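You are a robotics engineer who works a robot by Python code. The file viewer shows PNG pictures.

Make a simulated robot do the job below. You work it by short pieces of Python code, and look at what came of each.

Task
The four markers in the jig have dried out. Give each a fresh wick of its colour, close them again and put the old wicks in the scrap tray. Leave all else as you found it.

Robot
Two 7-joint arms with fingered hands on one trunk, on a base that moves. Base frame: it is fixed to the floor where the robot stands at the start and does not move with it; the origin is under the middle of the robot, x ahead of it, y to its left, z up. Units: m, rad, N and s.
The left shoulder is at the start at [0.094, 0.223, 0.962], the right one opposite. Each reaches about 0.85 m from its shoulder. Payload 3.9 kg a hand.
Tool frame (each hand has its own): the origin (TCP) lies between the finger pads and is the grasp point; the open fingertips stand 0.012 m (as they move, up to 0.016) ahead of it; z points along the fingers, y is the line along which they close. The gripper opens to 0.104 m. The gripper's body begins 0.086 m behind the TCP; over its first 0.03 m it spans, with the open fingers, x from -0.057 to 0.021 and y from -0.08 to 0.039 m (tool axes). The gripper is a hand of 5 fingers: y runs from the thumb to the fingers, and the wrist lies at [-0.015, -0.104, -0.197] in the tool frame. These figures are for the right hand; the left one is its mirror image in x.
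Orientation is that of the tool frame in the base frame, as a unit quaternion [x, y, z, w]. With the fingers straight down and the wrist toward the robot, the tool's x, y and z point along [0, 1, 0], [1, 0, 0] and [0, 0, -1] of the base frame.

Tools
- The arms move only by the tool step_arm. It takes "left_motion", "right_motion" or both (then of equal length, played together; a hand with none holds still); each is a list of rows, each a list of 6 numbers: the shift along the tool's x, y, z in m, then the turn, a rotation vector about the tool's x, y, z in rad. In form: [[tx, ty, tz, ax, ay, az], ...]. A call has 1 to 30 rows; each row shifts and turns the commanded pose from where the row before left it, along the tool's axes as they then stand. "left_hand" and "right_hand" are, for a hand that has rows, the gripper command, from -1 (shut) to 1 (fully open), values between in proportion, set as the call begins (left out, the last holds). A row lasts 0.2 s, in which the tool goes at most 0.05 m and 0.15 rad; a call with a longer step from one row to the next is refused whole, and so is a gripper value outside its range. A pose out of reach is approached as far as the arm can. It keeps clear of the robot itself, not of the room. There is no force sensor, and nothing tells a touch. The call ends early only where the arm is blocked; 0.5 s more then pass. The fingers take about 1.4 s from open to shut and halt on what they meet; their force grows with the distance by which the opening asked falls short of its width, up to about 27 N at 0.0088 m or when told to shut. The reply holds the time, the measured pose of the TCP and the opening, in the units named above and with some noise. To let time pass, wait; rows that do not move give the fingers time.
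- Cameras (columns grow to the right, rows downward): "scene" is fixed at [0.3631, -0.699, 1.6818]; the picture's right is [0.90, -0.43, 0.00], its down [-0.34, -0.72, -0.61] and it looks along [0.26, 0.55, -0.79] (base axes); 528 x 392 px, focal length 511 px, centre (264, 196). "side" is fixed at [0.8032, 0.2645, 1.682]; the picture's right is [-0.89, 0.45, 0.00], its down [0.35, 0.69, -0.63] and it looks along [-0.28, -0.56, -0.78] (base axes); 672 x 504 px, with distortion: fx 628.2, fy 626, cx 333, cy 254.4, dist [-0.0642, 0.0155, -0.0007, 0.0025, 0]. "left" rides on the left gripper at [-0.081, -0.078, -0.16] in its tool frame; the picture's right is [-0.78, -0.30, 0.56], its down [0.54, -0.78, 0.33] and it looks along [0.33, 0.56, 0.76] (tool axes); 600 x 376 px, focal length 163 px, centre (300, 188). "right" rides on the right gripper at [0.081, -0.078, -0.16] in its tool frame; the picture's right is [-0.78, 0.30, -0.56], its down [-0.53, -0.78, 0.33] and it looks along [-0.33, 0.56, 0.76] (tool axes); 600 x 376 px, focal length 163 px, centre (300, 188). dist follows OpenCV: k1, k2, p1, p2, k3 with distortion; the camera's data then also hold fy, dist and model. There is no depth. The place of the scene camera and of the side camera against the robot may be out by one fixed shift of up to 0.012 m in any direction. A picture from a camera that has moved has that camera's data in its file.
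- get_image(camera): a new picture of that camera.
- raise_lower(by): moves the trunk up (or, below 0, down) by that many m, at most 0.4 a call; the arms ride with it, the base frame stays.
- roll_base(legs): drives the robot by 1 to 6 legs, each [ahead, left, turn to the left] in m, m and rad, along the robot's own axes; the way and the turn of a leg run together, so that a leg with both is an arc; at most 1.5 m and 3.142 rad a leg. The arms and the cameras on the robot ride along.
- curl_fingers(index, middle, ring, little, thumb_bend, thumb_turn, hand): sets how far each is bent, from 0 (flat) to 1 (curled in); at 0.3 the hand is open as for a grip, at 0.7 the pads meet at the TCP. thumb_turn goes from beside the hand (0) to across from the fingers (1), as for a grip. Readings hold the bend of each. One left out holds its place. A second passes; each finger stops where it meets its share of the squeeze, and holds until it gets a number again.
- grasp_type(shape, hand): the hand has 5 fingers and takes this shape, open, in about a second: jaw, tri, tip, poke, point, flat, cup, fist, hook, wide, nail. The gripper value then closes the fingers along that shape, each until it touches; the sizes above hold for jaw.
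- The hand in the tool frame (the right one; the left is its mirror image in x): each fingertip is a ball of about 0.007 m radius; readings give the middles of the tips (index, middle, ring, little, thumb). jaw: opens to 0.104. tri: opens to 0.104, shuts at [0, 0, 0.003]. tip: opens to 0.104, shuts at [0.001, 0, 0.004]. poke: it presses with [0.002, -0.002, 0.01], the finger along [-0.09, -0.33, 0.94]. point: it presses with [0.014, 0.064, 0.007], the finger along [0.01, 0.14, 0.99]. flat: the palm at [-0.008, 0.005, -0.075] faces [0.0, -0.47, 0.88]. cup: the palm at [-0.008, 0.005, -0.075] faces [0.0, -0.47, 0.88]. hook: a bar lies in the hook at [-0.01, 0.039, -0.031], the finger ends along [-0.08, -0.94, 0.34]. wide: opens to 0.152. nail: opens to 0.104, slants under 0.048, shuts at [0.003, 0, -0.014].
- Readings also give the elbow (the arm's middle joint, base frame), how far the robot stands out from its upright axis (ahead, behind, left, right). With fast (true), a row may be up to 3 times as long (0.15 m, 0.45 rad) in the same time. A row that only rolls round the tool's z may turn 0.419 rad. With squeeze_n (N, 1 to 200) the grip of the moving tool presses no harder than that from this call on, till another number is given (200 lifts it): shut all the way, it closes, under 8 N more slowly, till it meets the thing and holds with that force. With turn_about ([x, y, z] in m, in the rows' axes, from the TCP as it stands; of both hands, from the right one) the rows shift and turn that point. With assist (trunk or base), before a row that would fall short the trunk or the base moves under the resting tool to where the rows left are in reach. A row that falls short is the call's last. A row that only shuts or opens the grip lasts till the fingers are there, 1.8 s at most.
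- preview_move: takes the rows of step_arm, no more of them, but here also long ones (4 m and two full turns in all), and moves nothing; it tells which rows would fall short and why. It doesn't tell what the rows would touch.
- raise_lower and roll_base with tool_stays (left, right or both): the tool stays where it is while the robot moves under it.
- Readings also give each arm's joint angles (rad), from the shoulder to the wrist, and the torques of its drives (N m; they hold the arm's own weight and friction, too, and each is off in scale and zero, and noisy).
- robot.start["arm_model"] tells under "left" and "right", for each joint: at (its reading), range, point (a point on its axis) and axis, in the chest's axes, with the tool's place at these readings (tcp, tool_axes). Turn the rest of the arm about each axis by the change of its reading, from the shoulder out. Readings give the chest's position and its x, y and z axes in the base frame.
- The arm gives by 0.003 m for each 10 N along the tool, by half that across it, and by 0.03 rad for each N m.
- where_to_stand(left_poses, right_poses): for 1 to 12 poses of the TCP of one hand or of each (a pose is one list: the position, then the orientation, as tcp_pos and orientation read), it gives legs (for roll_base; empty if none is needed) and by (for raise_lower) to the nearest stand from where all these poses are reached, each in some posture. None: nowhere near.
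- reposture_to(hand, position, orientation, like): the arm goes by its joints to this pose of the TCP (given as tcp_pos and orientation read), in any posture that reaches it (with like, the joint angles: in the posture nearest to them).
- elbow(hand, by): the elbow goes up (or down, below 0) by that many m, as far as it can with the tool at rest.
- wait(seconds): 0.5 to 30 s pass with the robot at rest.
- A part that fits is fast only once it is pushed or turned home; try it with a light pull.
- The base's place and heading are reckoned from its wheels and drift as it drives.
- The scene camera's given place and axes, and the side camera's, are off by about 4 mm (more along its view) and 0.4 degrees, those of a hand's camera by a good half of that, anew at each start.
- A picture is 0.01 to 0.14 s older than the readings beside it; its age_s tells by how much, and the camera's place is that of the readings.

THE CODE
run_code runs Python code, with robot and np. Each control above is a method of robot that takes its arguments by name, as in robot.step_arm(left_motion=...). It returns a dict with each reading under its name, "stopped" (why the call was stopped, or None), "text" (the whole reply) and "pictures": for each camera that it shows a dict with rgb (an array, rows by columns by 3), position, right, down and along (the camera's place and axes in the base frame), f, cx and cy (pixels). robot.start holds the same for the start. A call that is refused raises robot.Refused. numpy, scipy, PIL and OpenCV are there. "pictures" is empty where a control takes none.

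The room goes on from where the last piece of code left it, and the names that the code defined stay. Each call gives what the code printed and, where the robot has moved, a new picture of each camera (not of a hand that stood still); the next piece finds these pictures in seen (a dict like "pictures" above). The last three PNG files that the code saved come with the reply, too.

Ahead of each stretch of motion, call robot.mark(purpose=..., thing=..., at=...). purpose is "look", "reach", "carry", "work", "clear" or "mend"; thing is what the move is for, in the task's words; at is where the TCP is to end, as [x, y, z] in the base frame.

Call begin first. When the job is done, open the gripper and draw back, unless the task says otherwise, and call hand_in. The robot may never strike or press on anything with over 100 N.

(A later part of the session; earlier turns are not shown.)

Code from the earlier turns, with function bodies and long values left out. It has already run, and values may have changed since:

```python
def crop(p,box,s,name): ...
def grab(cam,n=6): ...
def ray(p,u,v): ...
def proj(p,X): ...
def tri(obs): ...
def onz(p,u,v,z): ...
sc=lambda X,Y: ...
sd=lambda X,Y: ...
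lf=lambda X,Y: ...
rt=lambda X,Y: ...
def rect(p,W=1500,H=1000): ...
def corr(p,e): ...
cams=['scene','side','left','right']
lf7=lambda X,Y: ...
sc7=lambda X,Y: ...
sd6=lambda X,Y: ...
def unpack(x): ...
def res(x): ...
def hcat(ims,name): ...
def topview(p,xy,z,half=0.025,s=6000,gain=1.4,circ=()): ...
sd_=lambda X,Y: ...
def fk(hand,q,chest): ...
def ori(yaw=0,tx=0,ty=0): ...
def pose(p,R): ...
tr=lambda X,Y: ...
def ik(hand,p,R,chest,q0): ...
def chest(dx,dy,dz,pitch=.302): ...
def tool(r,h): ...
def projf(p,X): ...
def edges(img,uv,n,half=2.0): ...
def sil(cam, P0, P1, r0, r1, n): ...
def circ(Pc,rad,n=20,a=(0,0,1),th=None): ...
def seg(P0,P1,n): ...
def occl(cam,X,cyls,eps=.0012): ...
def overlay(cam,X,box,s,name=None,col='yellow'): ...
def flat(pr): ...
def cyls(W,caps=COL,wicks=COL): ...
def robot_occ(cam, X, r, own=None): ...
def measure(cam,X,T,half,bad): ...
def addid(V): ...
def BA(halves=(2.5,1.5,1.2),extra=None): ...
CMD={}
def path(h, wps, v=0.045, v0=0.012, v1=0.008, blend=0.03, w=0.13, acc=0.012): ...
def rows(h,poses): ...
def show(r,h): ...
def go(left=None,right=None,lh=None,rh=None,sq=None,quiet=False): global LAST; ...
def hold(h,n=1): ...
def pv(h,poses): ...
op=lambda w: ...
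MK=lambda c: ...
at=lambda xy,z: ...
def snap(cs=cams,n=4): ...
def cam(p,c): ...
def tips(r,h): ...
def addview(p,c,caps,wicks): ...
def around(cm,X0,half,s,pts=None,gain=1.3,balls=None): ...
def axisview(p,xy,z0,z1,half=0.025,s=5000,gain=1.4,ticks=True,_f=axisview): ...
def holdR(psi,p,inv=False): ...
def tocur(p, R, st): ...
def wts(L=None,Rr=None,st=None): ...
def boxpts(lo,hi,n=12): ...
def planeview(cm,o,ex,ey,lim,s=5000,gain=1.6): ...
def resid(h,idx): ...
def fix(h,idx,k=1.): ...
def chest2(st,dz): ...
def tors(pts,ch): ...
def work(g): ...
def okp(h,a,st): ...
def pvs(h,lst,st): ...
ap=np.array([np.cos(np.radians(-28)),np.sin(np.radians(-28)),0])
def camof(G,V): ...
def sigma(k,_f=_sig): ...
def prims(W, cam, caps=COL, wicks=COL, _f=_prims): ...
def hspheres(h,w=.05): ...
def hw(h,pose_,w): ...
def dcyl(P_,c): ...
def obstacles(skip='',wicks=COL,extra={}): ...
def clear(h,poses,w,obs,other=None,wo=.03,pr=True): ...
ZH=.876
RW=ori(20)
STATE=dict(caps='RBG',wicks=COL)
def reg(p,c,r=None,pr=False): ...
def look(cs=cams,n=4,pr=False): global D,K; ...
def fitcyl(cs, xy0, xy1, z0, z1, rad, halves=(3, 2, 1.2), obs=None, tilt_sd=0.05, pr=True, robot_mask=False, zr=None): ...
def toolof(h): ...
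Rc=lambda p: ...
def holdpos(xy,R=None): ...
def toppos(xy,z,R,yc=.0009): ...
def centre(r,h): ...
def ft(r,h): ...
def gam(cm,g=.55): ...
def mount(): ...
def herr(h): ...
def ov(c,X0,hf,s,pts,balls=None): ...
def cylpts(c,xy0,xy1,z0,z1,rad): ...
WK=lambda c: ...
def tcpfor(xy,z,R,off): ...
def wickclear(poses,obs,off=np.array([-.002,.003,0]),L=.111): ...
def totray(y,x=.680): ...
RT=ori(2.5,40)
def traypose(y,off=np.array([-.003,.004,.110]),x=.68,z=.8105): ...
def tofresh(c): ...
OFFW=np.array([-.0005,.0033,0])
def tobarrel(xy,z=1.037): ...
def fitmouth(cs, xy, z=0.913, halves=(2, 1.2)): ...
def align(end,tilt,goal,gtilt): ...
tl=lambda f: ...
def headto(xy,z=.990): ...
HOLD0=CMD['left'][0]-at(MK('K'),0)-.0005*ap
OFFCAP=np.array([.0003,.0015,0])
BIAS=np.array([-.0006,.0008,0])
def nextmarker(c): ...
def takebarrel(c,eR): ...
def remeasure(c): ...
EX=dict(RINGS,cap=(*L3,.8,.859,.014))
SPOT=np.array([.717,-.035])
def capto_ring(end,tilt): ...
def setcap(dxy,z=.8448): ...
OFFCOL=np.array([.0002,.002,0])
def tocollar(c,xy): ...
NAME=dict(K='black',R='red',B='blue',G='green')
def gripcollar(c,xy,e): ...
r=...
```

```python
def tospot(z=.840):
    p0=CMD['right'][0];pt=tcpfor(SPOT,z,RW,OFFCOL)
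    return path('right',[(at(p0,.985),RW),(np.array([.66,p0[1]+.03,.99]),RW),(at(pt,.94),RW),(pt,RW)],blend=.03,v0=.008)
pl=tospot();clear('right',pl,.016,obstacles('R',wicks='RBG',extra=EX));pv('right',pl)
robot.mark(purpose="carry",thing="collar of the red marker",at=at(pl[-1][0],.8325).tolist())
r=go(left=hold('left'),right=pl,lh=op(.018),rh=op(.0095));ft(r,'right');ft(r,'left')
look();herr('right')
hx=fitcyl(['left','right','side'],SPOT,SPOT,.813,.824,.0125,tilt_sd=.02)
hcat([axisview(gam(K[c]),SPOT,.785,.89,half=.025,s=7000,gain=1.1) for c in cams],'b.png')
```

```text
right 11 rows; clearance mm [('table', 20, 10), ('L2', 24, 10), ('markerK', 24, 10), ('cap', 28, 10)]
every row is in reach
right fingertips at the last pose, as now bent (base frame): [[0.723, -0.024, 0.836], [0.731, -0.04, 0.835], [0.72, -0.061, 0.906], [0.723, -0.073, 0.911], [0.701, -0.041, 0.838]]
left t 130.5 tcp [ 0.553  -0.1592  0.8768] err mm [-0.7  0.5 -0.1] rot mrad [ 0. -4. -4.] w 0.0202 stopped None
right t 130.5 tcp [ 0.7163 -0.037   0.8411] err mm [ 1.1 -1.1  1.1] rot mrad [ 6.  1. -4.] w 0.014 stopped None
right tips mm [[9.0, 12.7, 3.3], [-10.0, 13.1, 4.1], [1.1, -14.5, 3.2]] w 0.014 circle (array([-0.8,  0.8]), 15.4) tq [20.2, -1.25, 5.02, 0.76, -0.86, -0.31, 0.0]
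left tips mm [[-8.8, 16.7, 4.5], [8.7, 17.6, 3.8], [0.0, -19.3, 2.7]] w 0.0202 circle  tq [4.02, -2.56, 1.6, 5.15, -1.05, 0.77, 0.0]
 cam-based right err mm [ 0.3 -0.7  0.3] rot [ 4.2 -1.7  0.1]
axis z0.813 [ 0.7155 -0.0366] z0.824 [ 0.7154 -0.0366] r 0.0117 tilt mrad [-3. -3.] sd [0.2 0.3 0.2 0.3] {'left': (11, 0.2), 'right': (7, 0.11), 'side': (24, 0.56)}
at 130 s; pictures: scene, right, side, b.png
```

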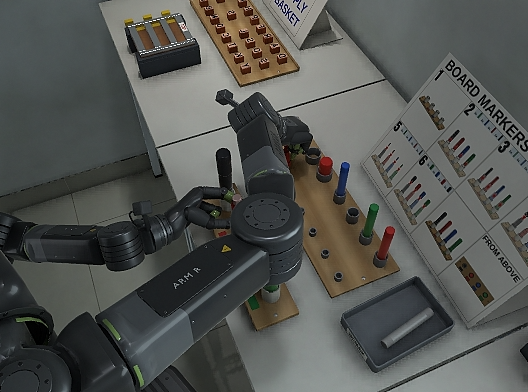

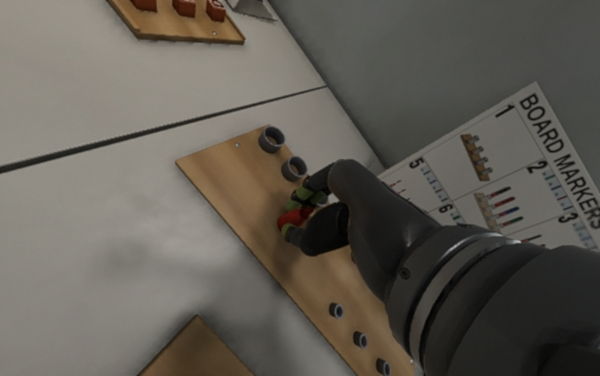

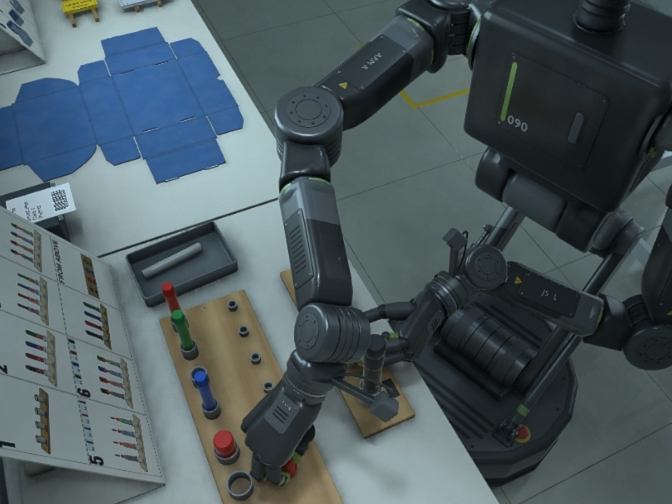

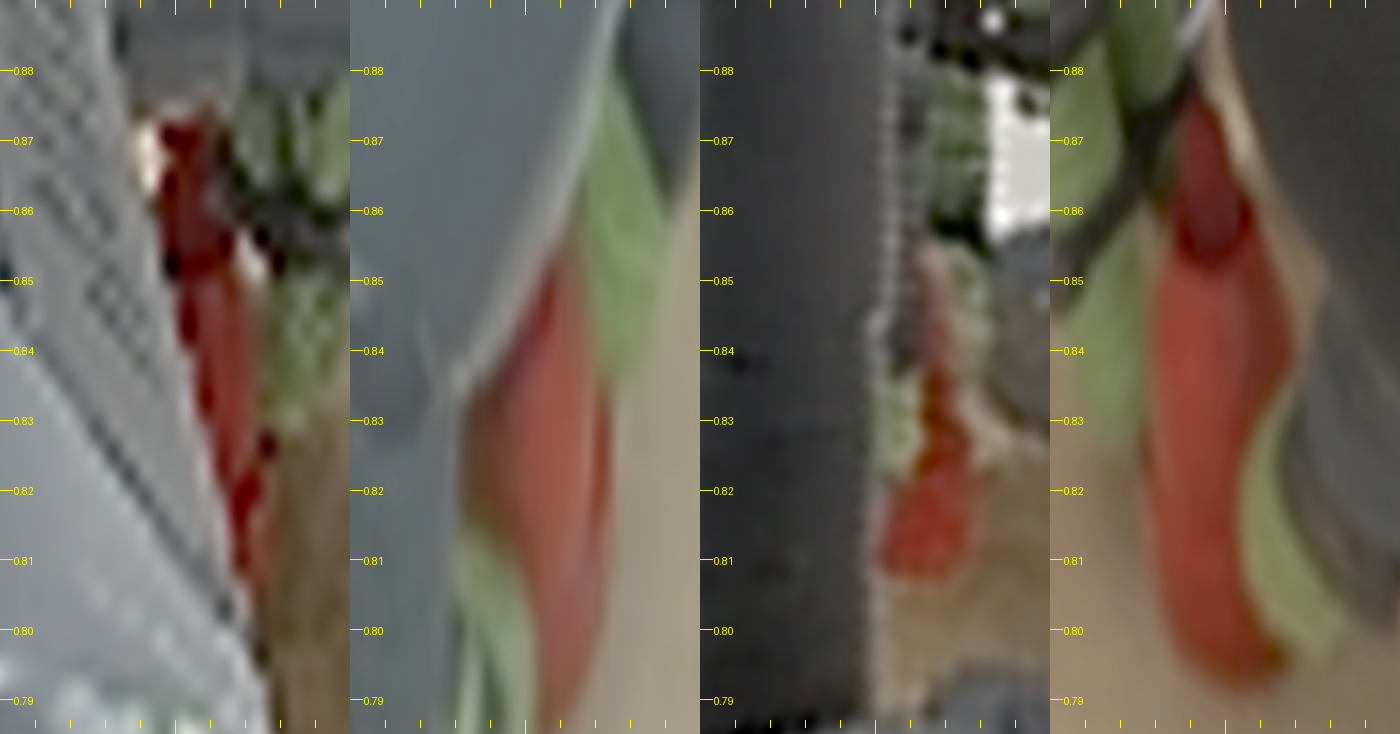

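```python
def setcollar(z):
    r=go(right=path('right',[(at(CMD['right'][0],z),None)],v=.003,v0=.003,v1=.002));ft(r,'right')
def toold(c,xy):
    robot.mark(purpose="clear",thing="collar of the %s marker"%NAME[c],at=at(CMD['right'][0],.90).tolist())
    r=go(right=hold('right'),rh=op(.034))
    p0=CMD['right'][0];pt=tcpfor(xy,.948,RW,OFFW)
    pl=path('right',[(at(p0,.945),RW),(np.array([.66,pt[1]+.02*np.sign(p0[1]-pt[1]),.995]),RW),(at(pt,.99),RW),(pt,RW)],blend=.03,v0=.008)
    clear('right',pl,.034,obstacles(c,wicks=STATE['wicks'],extra=dict(EX,old=(*xy,.8,.928,.0125))))
    robot.mark(purpose="reach",thing="old wick of the %s marker"%NAME[c],at=at(pt,.9245).tolist())
    r=go(right=pl)
    look(n=6);e=herr('right')
    bx=fitcyl(['left','right','side'],xy,xy,.882,.901,.0123,tilt_sd=.015)
    wx=fitcyl(['left','right'],bx(.92),bx(.92),.917,.926,.0081,tilt_sd=.01,halves=(2,1.2))
    hcat([axisview(gam(K[k]),xy,.87,.97,half=.025,s=7000,gain=1.1) for k in('left','right','side')]+[axisview(gam(K[k]),SPOT,.785,.885,half=.025,s=7000,gain=1.1) for k in('side','right')],'b.png')
    return bx,wx,e
setcollar(.8318)
bx,wx,eR=toold('R',np.array([.5555,-.1575]))
```

```text
right t 131.6 tcp [ 0.7165 -0.0369  0.8334] err mm [ 1.3 -1.   1.6] rot mrad [ 6. -2. -4.] w 0.0129 stopped None
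right tips mm [[9.3, 12.1, 4.1], [-8.4, 13.5, 4.3], [0.3, -16.9, 3.1]] w 0.0129 circle (array([-0.6, -0.7]), 16.2) tq [17.68, -2.3, 4.34, 0.68, -0.34, -0.33, 0.0]
right t 133.4 tcp [ 0.7156 -0.0364  0.8328] err mm [ 0.4 -0.5  1. ] rot mrad [ 6.  1. -4.] w 0.0336 stopped None
right 11 rows; clearance mm [('old', 11, 10), ('L2', 22, 0), ('markerB', 23, 10), ('table', 26, 0)]
right t 136.0 tcp [ 0.5511 -0.1584  0.9469] err mm [-1.1 -0.2 -1.1] rot mrad [ 7. -0. -4.] w 0.0336 stopped None
 cam-based right err mm [-0.  -0.6 -1.2] rot [ 5.8 -0.5 -1.3]
axis z0.882 [ 0.5563 -0.1588] z0.901 [ 0.5563 -0.1586] r 0.0124 tilt mrad [-0.  9.] sd [0.3 0.2 0.3 0.1] {'left': (24, 0.22), 'right': (13, 0.06), 'side': (20, 0.88)}
axis z0.917 [ 0.5544 -0.1582] z0.926 [ 0.5544 -0.1582] r 0.0085 tilt mrad [ 0. -1.] sd [0.7 0.1 0.7 0.1] {'left': (20, 0.22), 'right': (15, 0.79)}
at 136 s; pictures: scene, right, side, b.png
```

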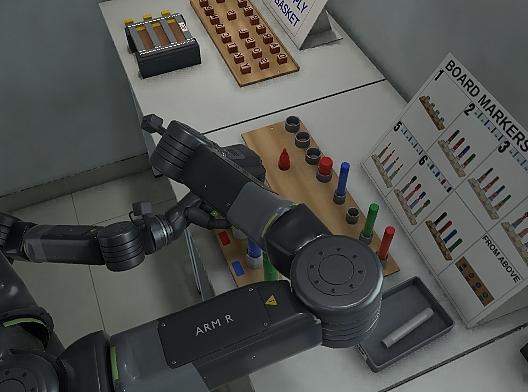

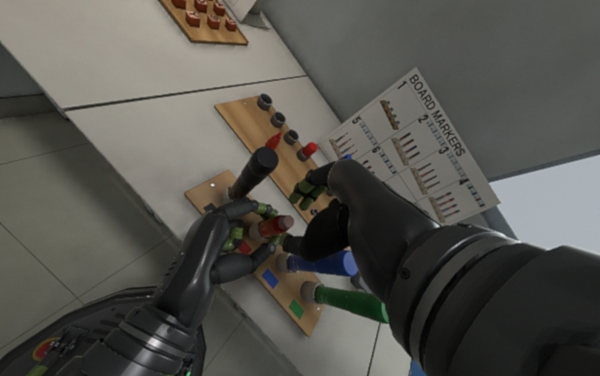

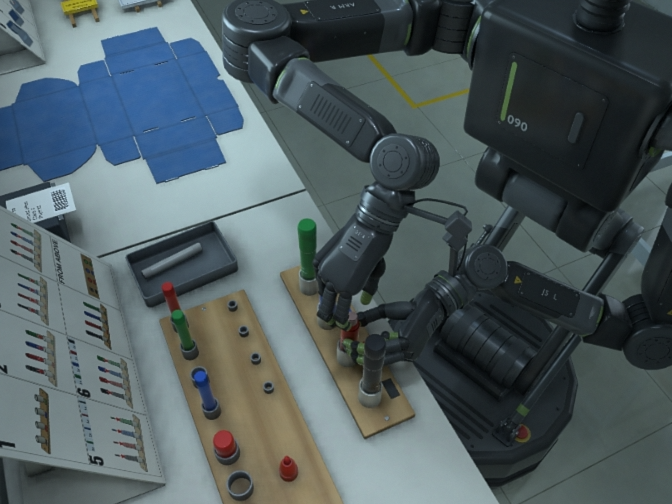

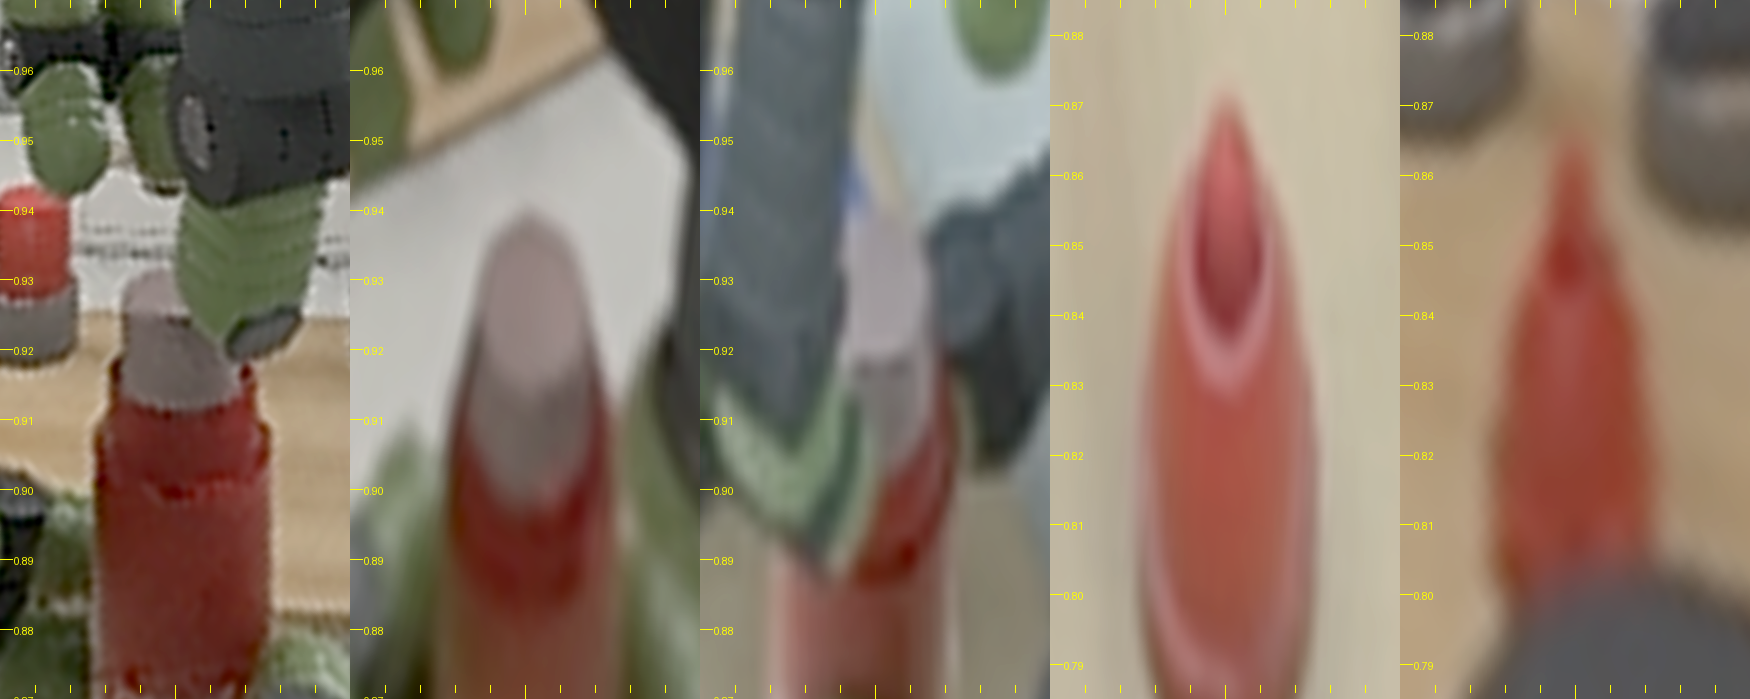

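```python
print('wick 1 in tray',onz(K['scene'],385,342,.81),onz(K['scene'],431,312,.81),onz(K['side'],143,274,.81),onz(K['side'],200,247,.81))
def pullold(c,xy,e,z):
    r=go(right=path('right',[(tcpfor(xy,z,RW,OFFW)-e,RW)],v=.012))
    r=go(right=hold('right'),rh=op(.009));ft(r,'right')
    robot.mark(purpose="work",thing="old wick of the %s marker"%NAME[c],at=at(CMD['right'][0],1.045).tolist())
    r=go(right=path('right',[(at(CMD['right'][0],1.045),RW)],v=.022,v0=.004,acc=.004));ft(r,'right')
    look(n=4);herr('right')
    wx=fitcyl(['left','right','side'],xy,xy,.945,1.015,.0082,halves=(5,3,2,1.2),zr={'right':(.95,.995),'side':(.945,.99)})
    mo,mp=fitmouth(['left','side','right'],xy,z=z-.0095)
    hcat([axisview(gam(K[k]),xy,.86,1.06,half=.025,s=5000,gain=1.1) for k in('left','right','side')],'b.png')
    P_,R_=toolof('right');off=R_.T@(at(wx(P_[2]-.11),P_[2]-.11)-P_);print('end in tool',off)
    return off,mo
offE,mo=pullold('R',np.array([.5550,-.1583]),np.array([-.0004,-.0004,-.001]),.9255)
```

```text
wick 1 in tray [ 0.6937 -0.4751  0.81  ] [ 0.8001 -0.463   0.81  ] [ 0.7997 -0.4657  0.81  ] [ 0.69   -0.4789  0.81  ]
right t 137.0 tcp [ 0.5523 -0.1595  0.9253] err mm [ 0.2 -0.9 -1.2] rot mrad [ 8.  1. -4.] w 0.0336 stopped None
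right t 138.9 tcp [ 0.5526 -0.1591  0.9264] err mm [ 0.5 -0.5 -0.1] rot mrad [ 6. -2. -4.] w 0.013 stopped None
right tips mm [[8.7, 11.1, 2.3], [-9.1, 13.6, 4.1], [0.6, -12.2, 1.8]] w 0.013 circle (array([-1.7,  1.7]), 14.0) tq [15.06, -1.79, 6.04, 1.13, -0.62, -0.21, 0.05]
right t 141.3 tcp [ 0.5522 -0.1594  1.044 ] err mm [ 0.1 -0.8 -1. ] rot mrad [ 5. -3.  1.] w 0.0117 stopped None
right tips mm [[9.4, 11.1, 3.6], [-8.6, 12.3, 4.4], [0.7, -12.1, 4.0]] w 0.0117 circle (array([-0.3,  1.5]), 13.6) tq [15.68, -0.12, 6.21, -0.59, -1.01, -0.09, -0.02]
 cam-based right err mm [-0.7 -0.4 -0.7] rot [ 6.6 -0.8 -0.2]
axis z0.945 [ 0.555  -0.1598] z1.015 [ 0.553  -0.1574] r 0.0078 tilt mrad [-28.  34.] sd [0.4 0.2 0.7 0.2] {'left': (22, 0.35), 'right': (24, 0.04), 'side': (24, 0.58)}
mouth [ 0.5557 -0.1585  0.9162] tilt mrad [  9. -13.] sd [ 0.3  0.2  0.2 13.4  7.5] {'left': (40, 0.25), 'side': (20, 0.22), 'right': (9, 0.11)}
end in tool [-0.003   0.0029  0.11  ]
at 141 s; pictures: scene, right, side, b.png
```

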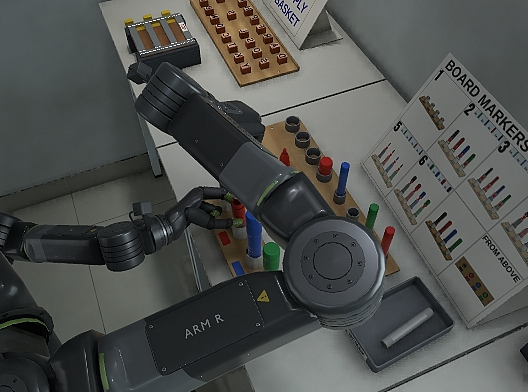

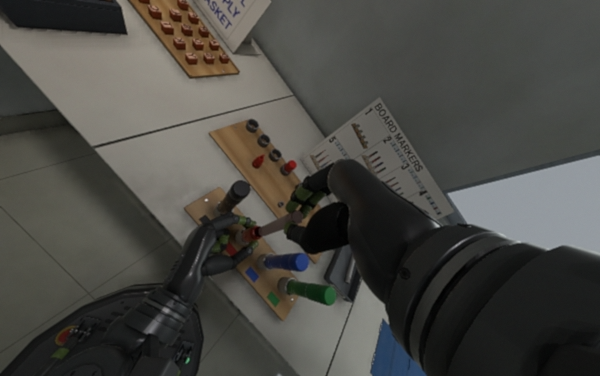

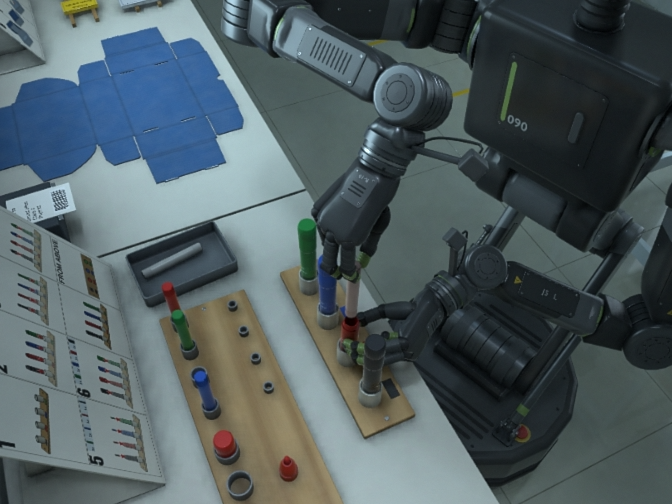

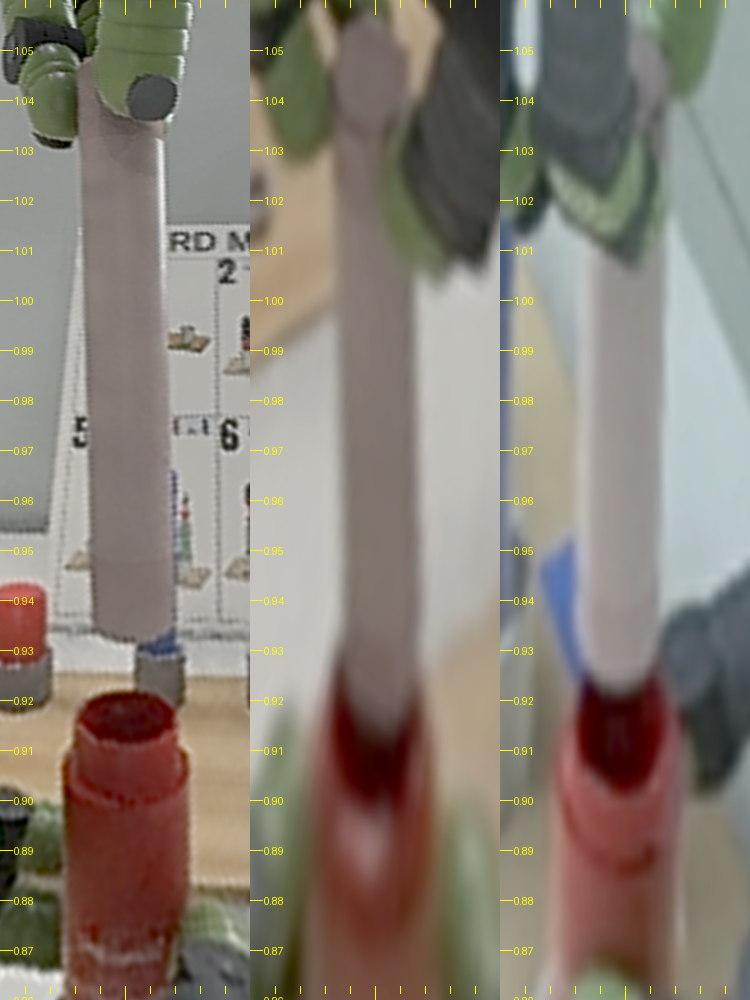

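```python
def dump(c,y,x=.68,z=.8105):
    p0=CMD['right'][0];pt=traypose(y,off=offE,x=x,z=z)
    pl=path('right',[(np.array([.665,p0[1]-.03,1.047]),RW),(np.array([pt[0]-.01,pt[1]+.005,1.0]),RT),(pt,RT)],blend=.07,v1=.006)
    OB=obstacles(c,wicks=STATE['wicks'],extra=dict(EX,old=(*MK(c),.8,.917,.0125)))
    clear('right',pl,.012,OB);wickclear(pl,OB)
    robot.mark(purpose="carry",thing="old wick of the %s marker, to the scrap tray"%NAME[c],at=pt.tolist())
    r=go(right=pl);ft(r,'right')
    look(['side','right'],n=2);im=around(gam(K['side'],.7),[.72,-.46,.83],70,4,gain=1.1)
    robot.mark(purpose="clear",thing="old wick of the %s marker"%NAME[c],at=(pt-.04*RT[:,2]).tolist())
    r=go(right=hold('right'),rh=op(.034))
    pl=tofresh(c);clear('right',pl,.034,OB)
    robot.mark(purpose="reach",thing="fresh %s wick"%NAME[c],at=tcpfor(WK(c),.915,RW,OFFW).tolist())
    r=go(right=pl)
    look();e=herr('right')
    wx=fitcyl(cams,WK(c),WK(c),.85,.91,.008,robot_mask=True,obs=[v for k,v in OB.items() if k!='wick'+c],tilt_sd=.01);print('model',WK(c))
    hcat([im]+[axisview(gam(K[k]),WK(c),.80,.96,half=.025,s=4000,gain=1.1) for k in cams],'a.png')
    return wx,e
wx,eR=dump('R',-.448)
```

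```text
right 14 rows; clearance mm [('table', 70, 13), ('markerB', 81, 1), ('wickR', 82, 11), ('markerK', 83, 0)]
  wick clearance [('old', 15, 0), ('markerB', 50, 0), ('markerK', 59, 0)]
right t 145.4 tcp [ 0.7471 -0.4445  0.8952] err mm [-1.2 -0.3 -1.4] rot mrad [ 0.  4. -2.] w 0.0111 stopped None
right tips mm [[9.6, 12.7, 3.5], [-8.6, 12.3, 4.4], [0.5, -13.0, 3.0]] w 0.0111 circle (array([0.7, 1.4]), 14.4) tq [18.62, -0.58, 4.75, 0.75, 0.03, -0.06, 0.0]
right t 147.2 tcp [ 0.7471 -0.4444  0.8952] err mm [-1.2 -0.2 -1.4] rot mrad [-1.  2. -1.] w 0.0347 stopped None
right 11 rows; clearance mm [('wickR', 14, 10), ('wickG', 30, 10), ('table', 78, 0), ('s3', 123, 10)]
right t 149.9 tcp [ 0.7705 -0.3352  0.9365] err mm [-0.2 -0.2 -0.5] rot mrad [-0.  3. -4.] w 0.0347 stopped None
 cam-based right err mm [ 0.7 -0.6 -1.6] rot [ 0.3  2.9 -1. ]
axis z0.850 [ 0.7736 -0.3341] z0.910 [ 0.7736 -0.3341] r 0.0076 tilt mrad [-2.  0.] sd [0.3 0.4 0.4 0.3] {'scene': (0, None), 'side': (16, 0.41), 'left': (0, None), 'right': (23, 0.17)}
model [ 0.774  -0.3343]
at 150 s; pictures: scene, right, side, a.png
```

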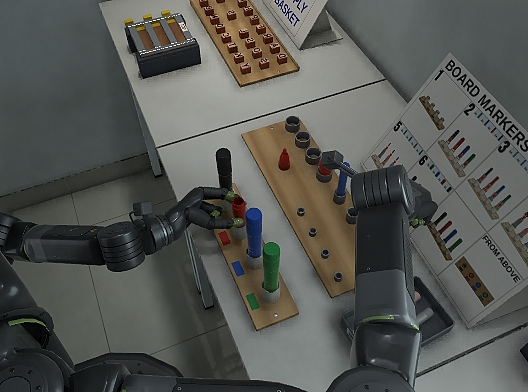

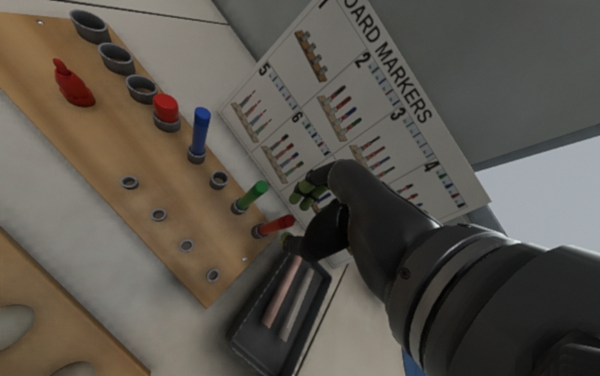

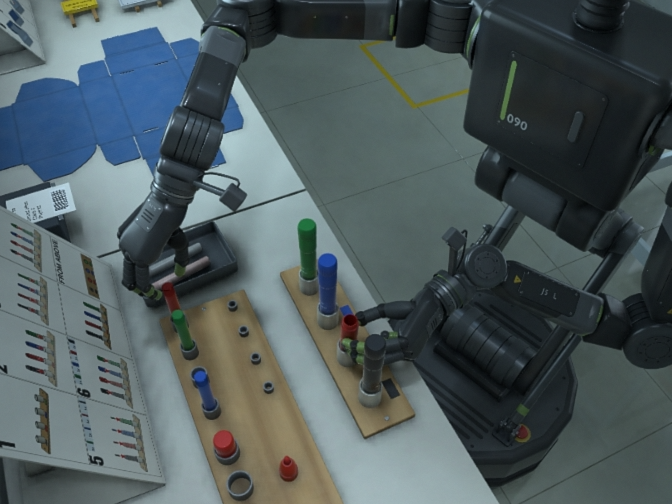

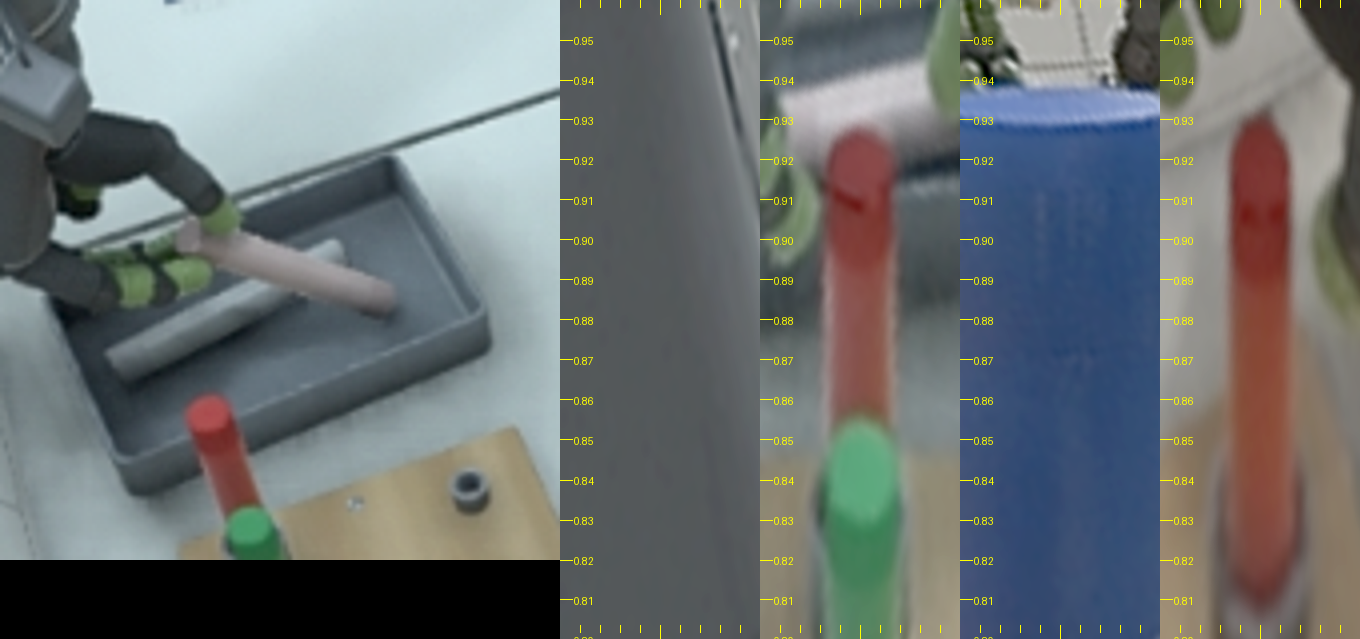

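```python
def fetch(c,xy,e,mo):
    r=go(right=path('right',[(tcpfor(xy,.9158,RW,OFFW)-e,RW)],v=.012))
    r=go(right=hold('right'),rh=op(.009));ft(r,'right')
    STATE['wicks']=STATE['wicks'].replace(c,'')
    pl=tobarrel(mo[:2],z=mo[2]+.122);OB=obstacles(c,wicks=STATE['wicks'],extra=dict(EX,old=(*mo[:2],.8,mo[2],.0125)))
    clear('right',pl,.012,OB);wickclear(pl,OB)
    robot.mark(purpose="carry",thing="fresh %s wick"%NAME[c],at=tcpfor(mo[:2],.927,RW,OFFW).tolist())
    r=go(right=pl);ft(r,'right')
    return meas_wick(mo)
def meas_wick(mo,n=6):
    look(['left','right','side'],n=n);herr('right');zt=toolof('right')[0][2];ze=zt-.110
    m2,mp=fitmouth(['left','side','right'],mo[:2],z=mo[2])
    wx=fitcyl(['left','right','side'],mo[:2],mo[:2],ze+.008,ze+.083,.008,halves=(5,3,2,1.2),zr={'right':(ze+.018,ze+.063),'side':(ze+.013,ze+.058)})
    print('end z~%.4f off mm'%ze,np.round((wx(ze)-m2[:2])*1e3,1))
    hcat([axisview(gam(K[k]),m2[:2],.88,1.03,half=.025,s=6000,gain=1.1) for k in('left','right','side')],'b.png')
    return m2,wx,ze
mo,wx,ze=fetch('R',np.array([.7738,-.3342]),np.array([.0004,-.0005,-.001]),mo)
```

```text
right t 150.9 tcp [ 0.7704 -0.3354  0.9164] err mm [ 0.3 -1.  -0.4] rot mrad [-0.  3. -4.] w 0.0347 stopped None
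right t 152.2 tcp [ 0.7705 -0.3355  0.9167] err mm [ 0.4 -1.1 -0.1] rot mrad [-0.  3. -4.] w 0.0149 stopped None
right tips mm [[8.0, 11.7, 3.1], [-9.5, 14.5, 3.7], [0.4, -9.6, 1.1]] w 0.0149 circle (array([-2.3,  3.4]), 13.3) tq [16.18, -0.28, 6.74, 0.88, -0.59, -0.51, 0.02]
right 14 rows; clearance mm [('wickG', 27, 0), ('markerK', 74, 13), ('markerB', 79, 13), ('table', 107, 0)]
  wick clearance [('old', 9, 13), ('wickG', 38, 3), ('markerB', 52, 13)]
right t 155.6 tcp [ 0.5506 -0.1577  1.039 ] err mm [-1.9  1.5  0.8] rot mrad [-0.  3. -4.] w 0.0146 stopped None
right tips mm [[8.7, 11.4, 2.7], [-9.5, 12.0, 3.2], [0.9, -11.2, 1.8]] w 0.0146 circle (array([-0.7,  2. ]), 13.3) tq [15.45, -1.02, 6.23, -0.53, -0.99, -0.17, -0.05]
 cam-based right err mm [-0.6 -0.1  0.3] rot [ 0.2  2.6 -0.9]
mouth [ 0.5556 -0.1591  0.9153] tilt mrad [ 1. -7.] sd [ 0.3  0.2  0.2 13.8  7.9] {'left': (41, 0.3), 'side': (24, 0.31), 'right': (7, 0.49)}
axis z0.937 [ 0.5552 -0.1616] z1.012 [ 0.5555 -0.1588] r 0.0078 tilt mrad [ 3. 37.] sd [0.4 0.2 0.5 0.2] {'left': (24, 0.36), 'right': (24, 0.07), 'side': (24, 0.1)}
end z~0.9285 off mm [-0.4 -2.7]
at 156 s; pictures: scene, right, side, b.png
```

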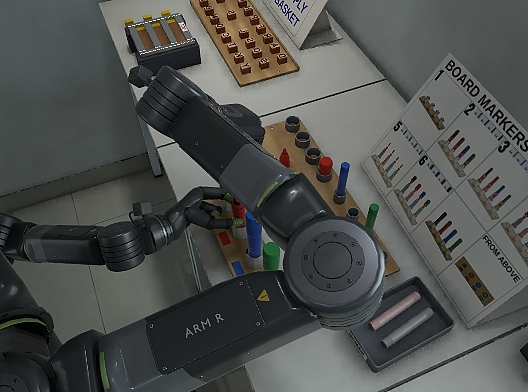

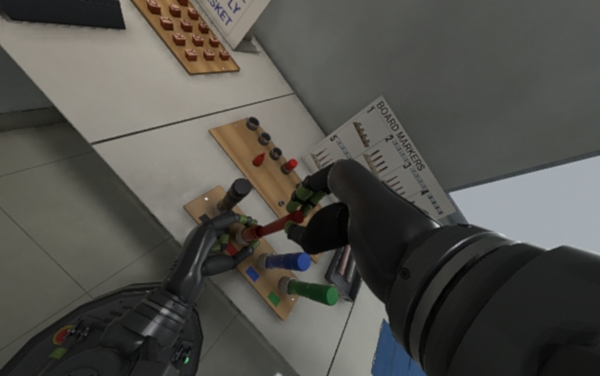

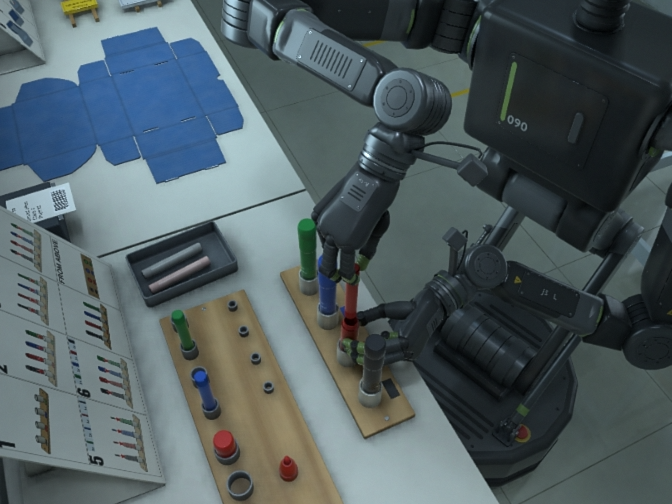

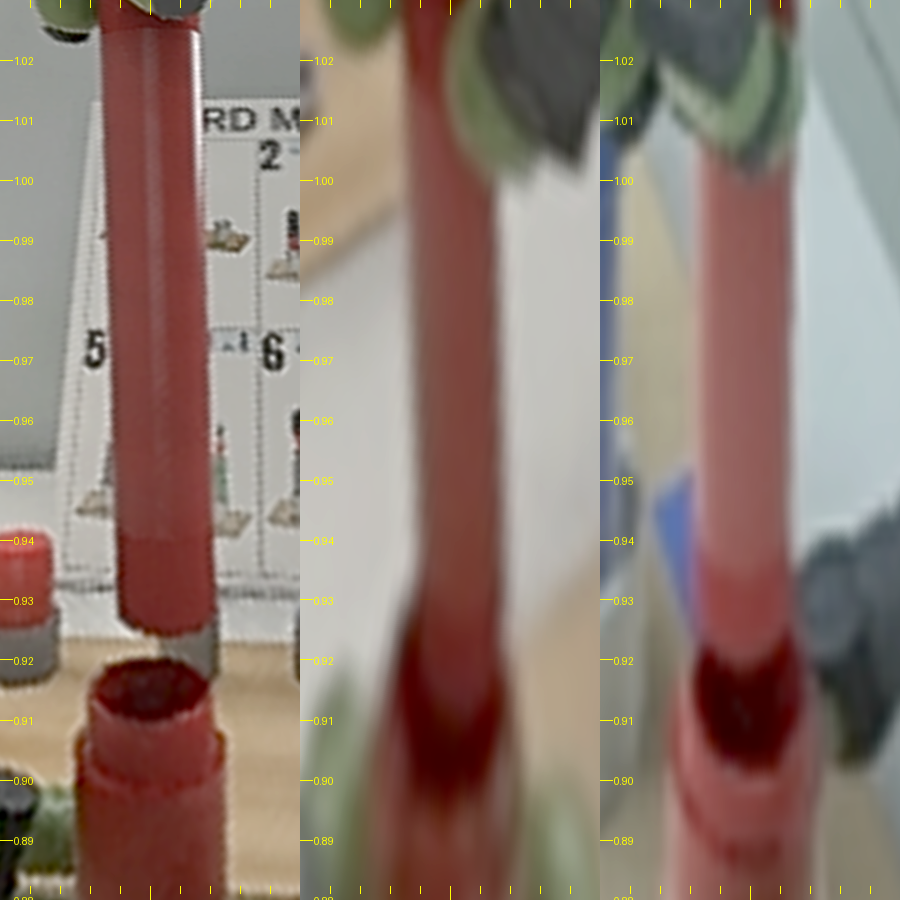

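```python
import inspect
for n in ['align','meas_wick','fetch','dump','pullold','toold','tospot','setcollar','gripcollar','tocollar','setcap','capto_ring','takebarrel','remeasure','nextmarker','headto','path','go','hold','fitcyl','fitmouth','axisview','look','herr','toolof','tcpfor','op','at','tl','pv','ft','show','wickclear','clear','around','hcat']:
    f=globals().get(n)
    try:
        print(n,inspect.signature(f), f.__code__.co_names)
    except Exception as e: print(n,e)
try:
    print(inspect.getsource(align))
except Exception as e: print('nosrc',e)
print(CMD, STATE, OFFCAP,OFFCOL,OFFW,BIAS,HOLD0,ZH,ap)
print(mo,ze,wx(ze),tl(wx))
```

```text
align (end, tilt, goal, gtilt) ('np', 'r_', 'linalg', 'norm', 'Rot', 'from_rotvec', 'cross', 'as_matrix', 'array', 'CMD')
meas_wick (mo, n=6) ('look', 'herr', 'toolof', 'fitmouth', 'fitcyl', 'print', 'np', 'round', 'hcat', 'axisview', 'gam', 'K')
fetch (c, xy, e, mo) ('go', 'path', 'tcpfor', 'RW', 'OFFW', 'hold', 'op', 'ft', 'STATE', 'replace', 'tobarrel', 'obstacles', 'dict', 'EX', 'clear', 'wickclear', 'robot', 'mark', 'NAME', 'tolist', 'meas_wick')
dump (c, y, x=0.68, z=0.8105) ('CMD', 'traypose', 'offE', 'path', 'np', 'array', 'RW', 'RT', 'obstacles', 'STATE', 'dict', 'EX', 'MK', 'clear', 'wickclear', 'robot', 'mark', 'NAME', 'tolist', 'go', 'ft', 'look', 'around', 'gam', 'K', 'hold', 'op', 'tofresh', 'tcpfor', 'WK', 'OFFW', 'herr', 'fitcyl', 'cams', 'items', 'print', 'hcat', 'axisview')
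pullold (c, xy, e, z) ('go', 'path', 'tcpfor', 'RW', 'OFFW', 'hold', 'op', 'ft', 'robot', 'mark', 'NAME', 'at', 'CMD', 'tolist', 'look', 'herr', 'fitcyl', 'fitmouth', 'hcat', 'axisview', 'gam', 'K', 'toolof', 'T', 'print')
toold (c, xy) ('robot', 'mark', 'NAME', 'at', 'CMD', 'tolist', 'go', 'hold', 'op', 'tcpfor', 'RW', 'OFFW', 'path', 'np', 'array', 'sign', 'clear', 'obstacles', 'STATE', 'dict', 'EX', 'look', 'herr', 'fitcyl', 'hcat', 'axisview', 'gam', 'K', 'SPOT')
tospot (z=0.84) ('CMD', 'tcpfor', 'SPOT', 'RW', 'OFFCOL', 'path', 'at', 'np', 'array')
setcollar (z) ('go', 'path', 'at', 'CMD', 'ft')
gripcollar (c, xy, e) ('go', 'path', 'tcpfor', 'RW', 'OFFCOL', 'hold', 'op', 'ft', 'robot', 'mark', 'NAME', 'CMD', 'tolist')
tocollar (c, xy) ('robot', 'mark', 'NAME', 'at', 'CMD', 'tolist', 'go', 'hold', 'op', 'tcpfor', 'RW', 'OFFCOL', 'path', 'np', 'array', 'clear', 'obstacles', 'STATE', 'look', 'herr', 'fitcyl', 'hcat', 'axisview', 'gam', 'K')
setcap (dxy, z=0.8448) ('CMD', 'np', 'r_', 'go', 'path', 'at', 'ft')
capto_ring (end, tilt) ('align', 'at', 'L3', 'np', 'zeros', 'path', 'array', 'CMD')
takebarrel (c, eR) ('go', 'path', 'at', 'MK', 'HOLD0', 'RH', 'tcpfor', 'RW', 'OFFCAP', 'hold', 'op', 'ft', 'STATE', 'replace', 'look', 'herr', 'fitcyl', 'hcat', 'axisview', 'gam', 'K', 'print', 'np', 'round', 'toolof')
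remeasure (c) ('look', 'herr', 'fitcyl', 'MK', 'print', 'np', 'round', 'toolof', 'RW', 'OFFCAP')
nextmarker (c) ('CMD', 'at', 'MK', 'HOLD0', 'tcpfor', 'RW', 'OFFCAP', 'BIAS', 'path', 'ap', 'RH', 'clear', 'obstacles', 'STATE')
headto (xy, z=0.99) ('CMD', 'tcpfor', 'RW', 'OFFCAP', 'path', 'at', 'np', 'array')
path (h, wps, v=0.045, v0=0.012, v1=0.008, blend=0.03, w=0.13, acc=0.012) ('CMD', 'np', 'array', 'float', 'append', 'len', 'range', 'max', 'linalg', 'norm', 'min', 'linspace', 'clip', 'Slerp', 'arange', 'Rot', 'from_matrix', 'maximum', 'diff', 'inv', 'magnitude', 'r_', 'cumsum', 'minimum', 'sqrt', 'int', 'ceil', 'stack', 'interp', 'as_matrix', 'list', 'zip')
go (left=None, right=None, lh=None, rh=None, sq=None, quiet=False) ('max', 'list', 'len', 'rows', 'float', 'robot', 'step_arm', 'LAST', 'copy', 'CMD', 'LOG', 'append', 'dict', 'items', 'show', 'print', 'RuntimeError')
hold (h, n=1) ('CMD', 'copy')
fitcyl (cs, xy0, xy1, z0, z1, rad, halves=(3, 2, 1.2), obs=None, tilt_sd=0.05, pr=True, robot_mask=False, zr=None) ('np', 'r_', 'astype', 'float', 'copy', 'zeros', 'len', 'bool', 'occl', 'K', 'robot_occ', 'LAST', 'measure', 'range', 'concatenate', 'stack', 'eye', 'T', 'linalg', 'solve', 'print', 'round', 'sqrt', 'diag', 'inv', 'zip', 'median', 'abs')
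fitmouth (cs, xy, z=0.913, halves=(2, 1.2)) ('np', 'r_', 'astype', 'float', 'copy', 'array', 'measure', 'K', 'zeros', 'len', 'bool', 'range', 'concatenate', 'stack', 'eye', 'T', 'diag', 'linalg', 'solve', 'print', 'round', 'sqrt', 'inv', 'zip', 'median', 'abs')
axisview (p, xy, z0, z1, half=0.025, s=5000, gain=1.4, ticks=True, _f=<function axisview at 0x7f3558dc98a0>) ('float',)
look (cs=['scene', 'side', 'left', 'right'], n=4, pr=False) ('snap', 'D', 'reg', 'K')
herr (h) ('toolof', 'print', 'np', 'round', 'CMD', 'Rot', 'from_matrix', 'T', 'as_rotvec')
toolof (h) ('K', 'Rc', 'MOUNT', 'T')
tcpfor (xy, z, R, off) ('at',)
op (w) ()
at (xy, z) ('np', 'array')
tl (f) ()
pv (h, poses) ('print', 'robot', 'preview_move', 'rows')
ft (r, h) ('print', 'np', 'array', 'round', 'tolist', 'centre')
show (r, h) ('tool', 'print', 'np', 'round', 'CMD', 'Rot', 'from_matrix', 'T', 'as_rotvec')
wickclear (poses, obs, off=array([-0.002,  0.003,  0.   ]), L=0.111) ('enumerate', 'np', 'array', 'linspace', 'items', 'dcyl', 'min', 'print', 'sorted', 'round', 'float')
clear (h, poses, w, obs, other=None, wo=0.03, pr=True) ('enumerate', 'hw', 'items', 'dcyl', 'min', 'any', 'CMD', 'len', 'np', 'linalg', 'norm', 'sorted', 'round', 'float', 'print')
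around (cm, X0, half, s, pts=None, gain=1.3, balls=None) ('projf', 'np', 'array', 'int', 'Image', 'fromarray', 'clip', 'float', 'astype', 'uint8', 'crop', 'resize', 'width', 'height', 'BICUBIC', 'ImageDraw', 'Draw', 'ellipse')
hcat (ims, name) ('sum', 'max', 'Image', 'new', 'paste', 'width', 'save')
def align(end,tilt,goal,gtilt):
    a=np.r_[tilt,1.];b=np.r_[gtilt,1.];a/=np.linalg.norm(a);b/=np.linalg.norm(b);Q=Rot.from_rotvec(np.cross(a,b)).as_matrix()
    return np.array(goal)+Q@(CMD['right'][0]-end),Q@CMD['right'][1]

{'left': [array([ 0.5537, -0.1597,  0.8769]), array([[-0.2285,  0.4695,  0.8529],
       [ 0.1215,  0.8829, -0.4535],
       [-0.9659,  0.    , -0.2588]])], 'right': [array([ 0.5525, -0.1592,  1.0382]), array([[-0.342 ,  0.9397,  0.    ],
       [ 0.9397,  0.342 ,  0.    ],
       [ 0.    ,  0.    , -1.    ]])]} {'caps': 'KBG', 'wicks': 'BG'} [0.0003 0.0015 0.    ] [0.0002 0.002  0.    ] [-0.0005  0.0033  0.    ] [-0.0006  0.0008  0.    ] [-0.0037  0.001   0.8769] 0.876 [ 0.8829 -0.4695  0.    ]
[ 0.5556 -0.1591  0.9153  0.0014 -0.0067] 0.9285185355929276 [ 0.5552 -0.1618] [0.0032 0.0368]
at 156 s; pictures: none, as the robot has not moved
```

```python
BT=np.array([-.004,-.003])
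pa=align(at(wx(ze),ze),tl(wx),at(mo[:2],mo[2]+.005),BT);print(pa[0],CMD['right'][0])
r=go(right=path('right',[pa],v=.004,v0=.004,v1=.004));ft(r,'right')
mo,wx,ze=meas_wick(mo)
```

```text
[ 0.5521 -0.1608  1.03  ] [ 0.5525 -0.1592  1.0382]
right t 156.7 tcp [ 0.552  -0.1619  1.0299] err mm [-0.1 -1.1 -0.1] rot mrad [ 2.  0. -1.] w 0.0149 stopped None
right tips mm [[8.7, 11.4, 2.7], [-10.1, 13.5, 3.0], [0.9, -11.2, 1.8]] w 0.0149 circle (array([-1.8,  2.4]), 13.9) tq [14.83, -0.23, 5.85, -0.47, -1.24, -0.2, -0.05]
 cam-based right err mm [-0.6 -0.   0.3] rot [ 3.1  0.8 -0.5]
mouth [ 0.5554 -0.1594  0.9149] tilt mrad [ -3. -17.] sd [ 0.3  0.2  0.2 13.8  7.7] {'left': (36, 0.27), 'side': (24, 0.4), 'right': (7, 0.3)}
axis z0.928 [ 0.556 -0.159] z1.003 [ 0.5546 -0.1597] r 0.0079 tilt mrad [-19.  -9.] sd [0.4 0.2 0.6 0.2] {'left': (22, 0.13), 'right': (24, 0.09), 'side': (24, 0.24)}
end z~0.9202 off mm [0.8 0.4]
at 157 s; pictures: scene, right, side, b.png
```

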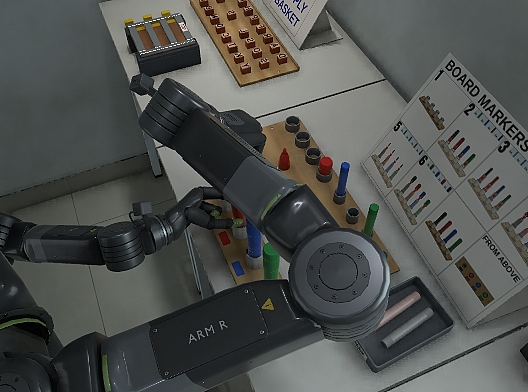

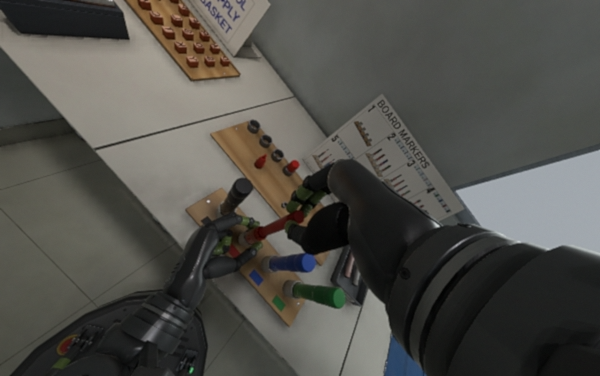

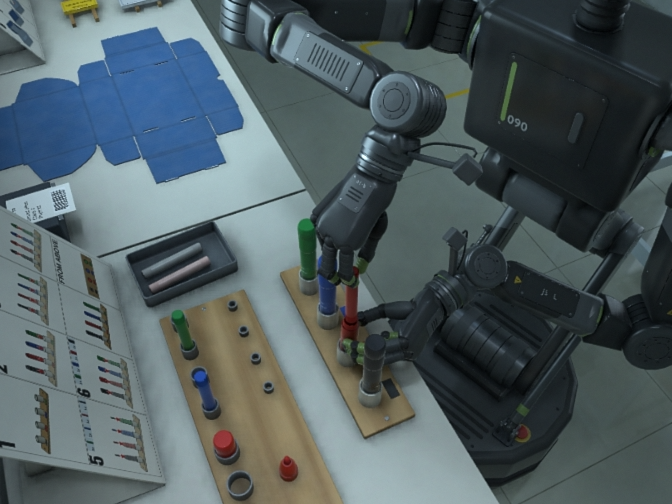

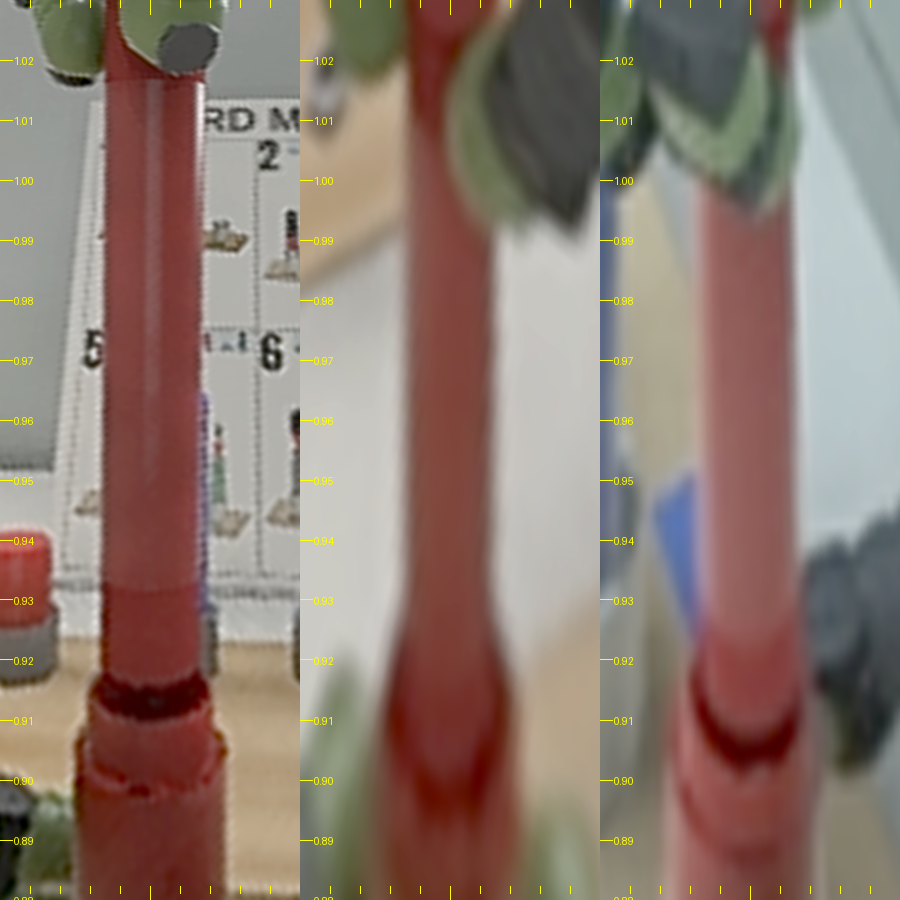

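```python
p0=CMD['right'][0]+np.array([-.0005,-.0003,0])
r=go(right=path('right',[(p0-[0,0,.002],None),(p0-[0,0,.024],None)],v=.005,v0=.002,v1=.005,blend=.001,acc=.002));ft(r,'right')
look(['left','right','side'],n=3);herr('right')
hcat([axisview(gam(K[k]),mo[:2],.88,1.03,half=.025,s=6000,gain=1.1) for k in('left','right','side')],'b.png')
```

```text
right t 158.3 tcp [ 0.5505 -0.1604  1.0052] err mm [-1.1  0.7 -0.8] rot mrad [ 2.  0. -1.] w 0.0149 stopped None
right tips mm [[8.7, 11.4, 2.7], [-10.1, 13.5, 3.0], [0.9, -11.2, 1.8]] w 0.0149 circle (array([-1.8,  2.4]), 13.9) tq [15.01, -0.73, 6.04, 0.1, -1.25, -0.15, 0.03]
 cam-based right err mm [-0.3 -0.3 -0.3] rot [3.  1.4 0.5]
at 158 s; pictures: scene, right, side, b.png
```

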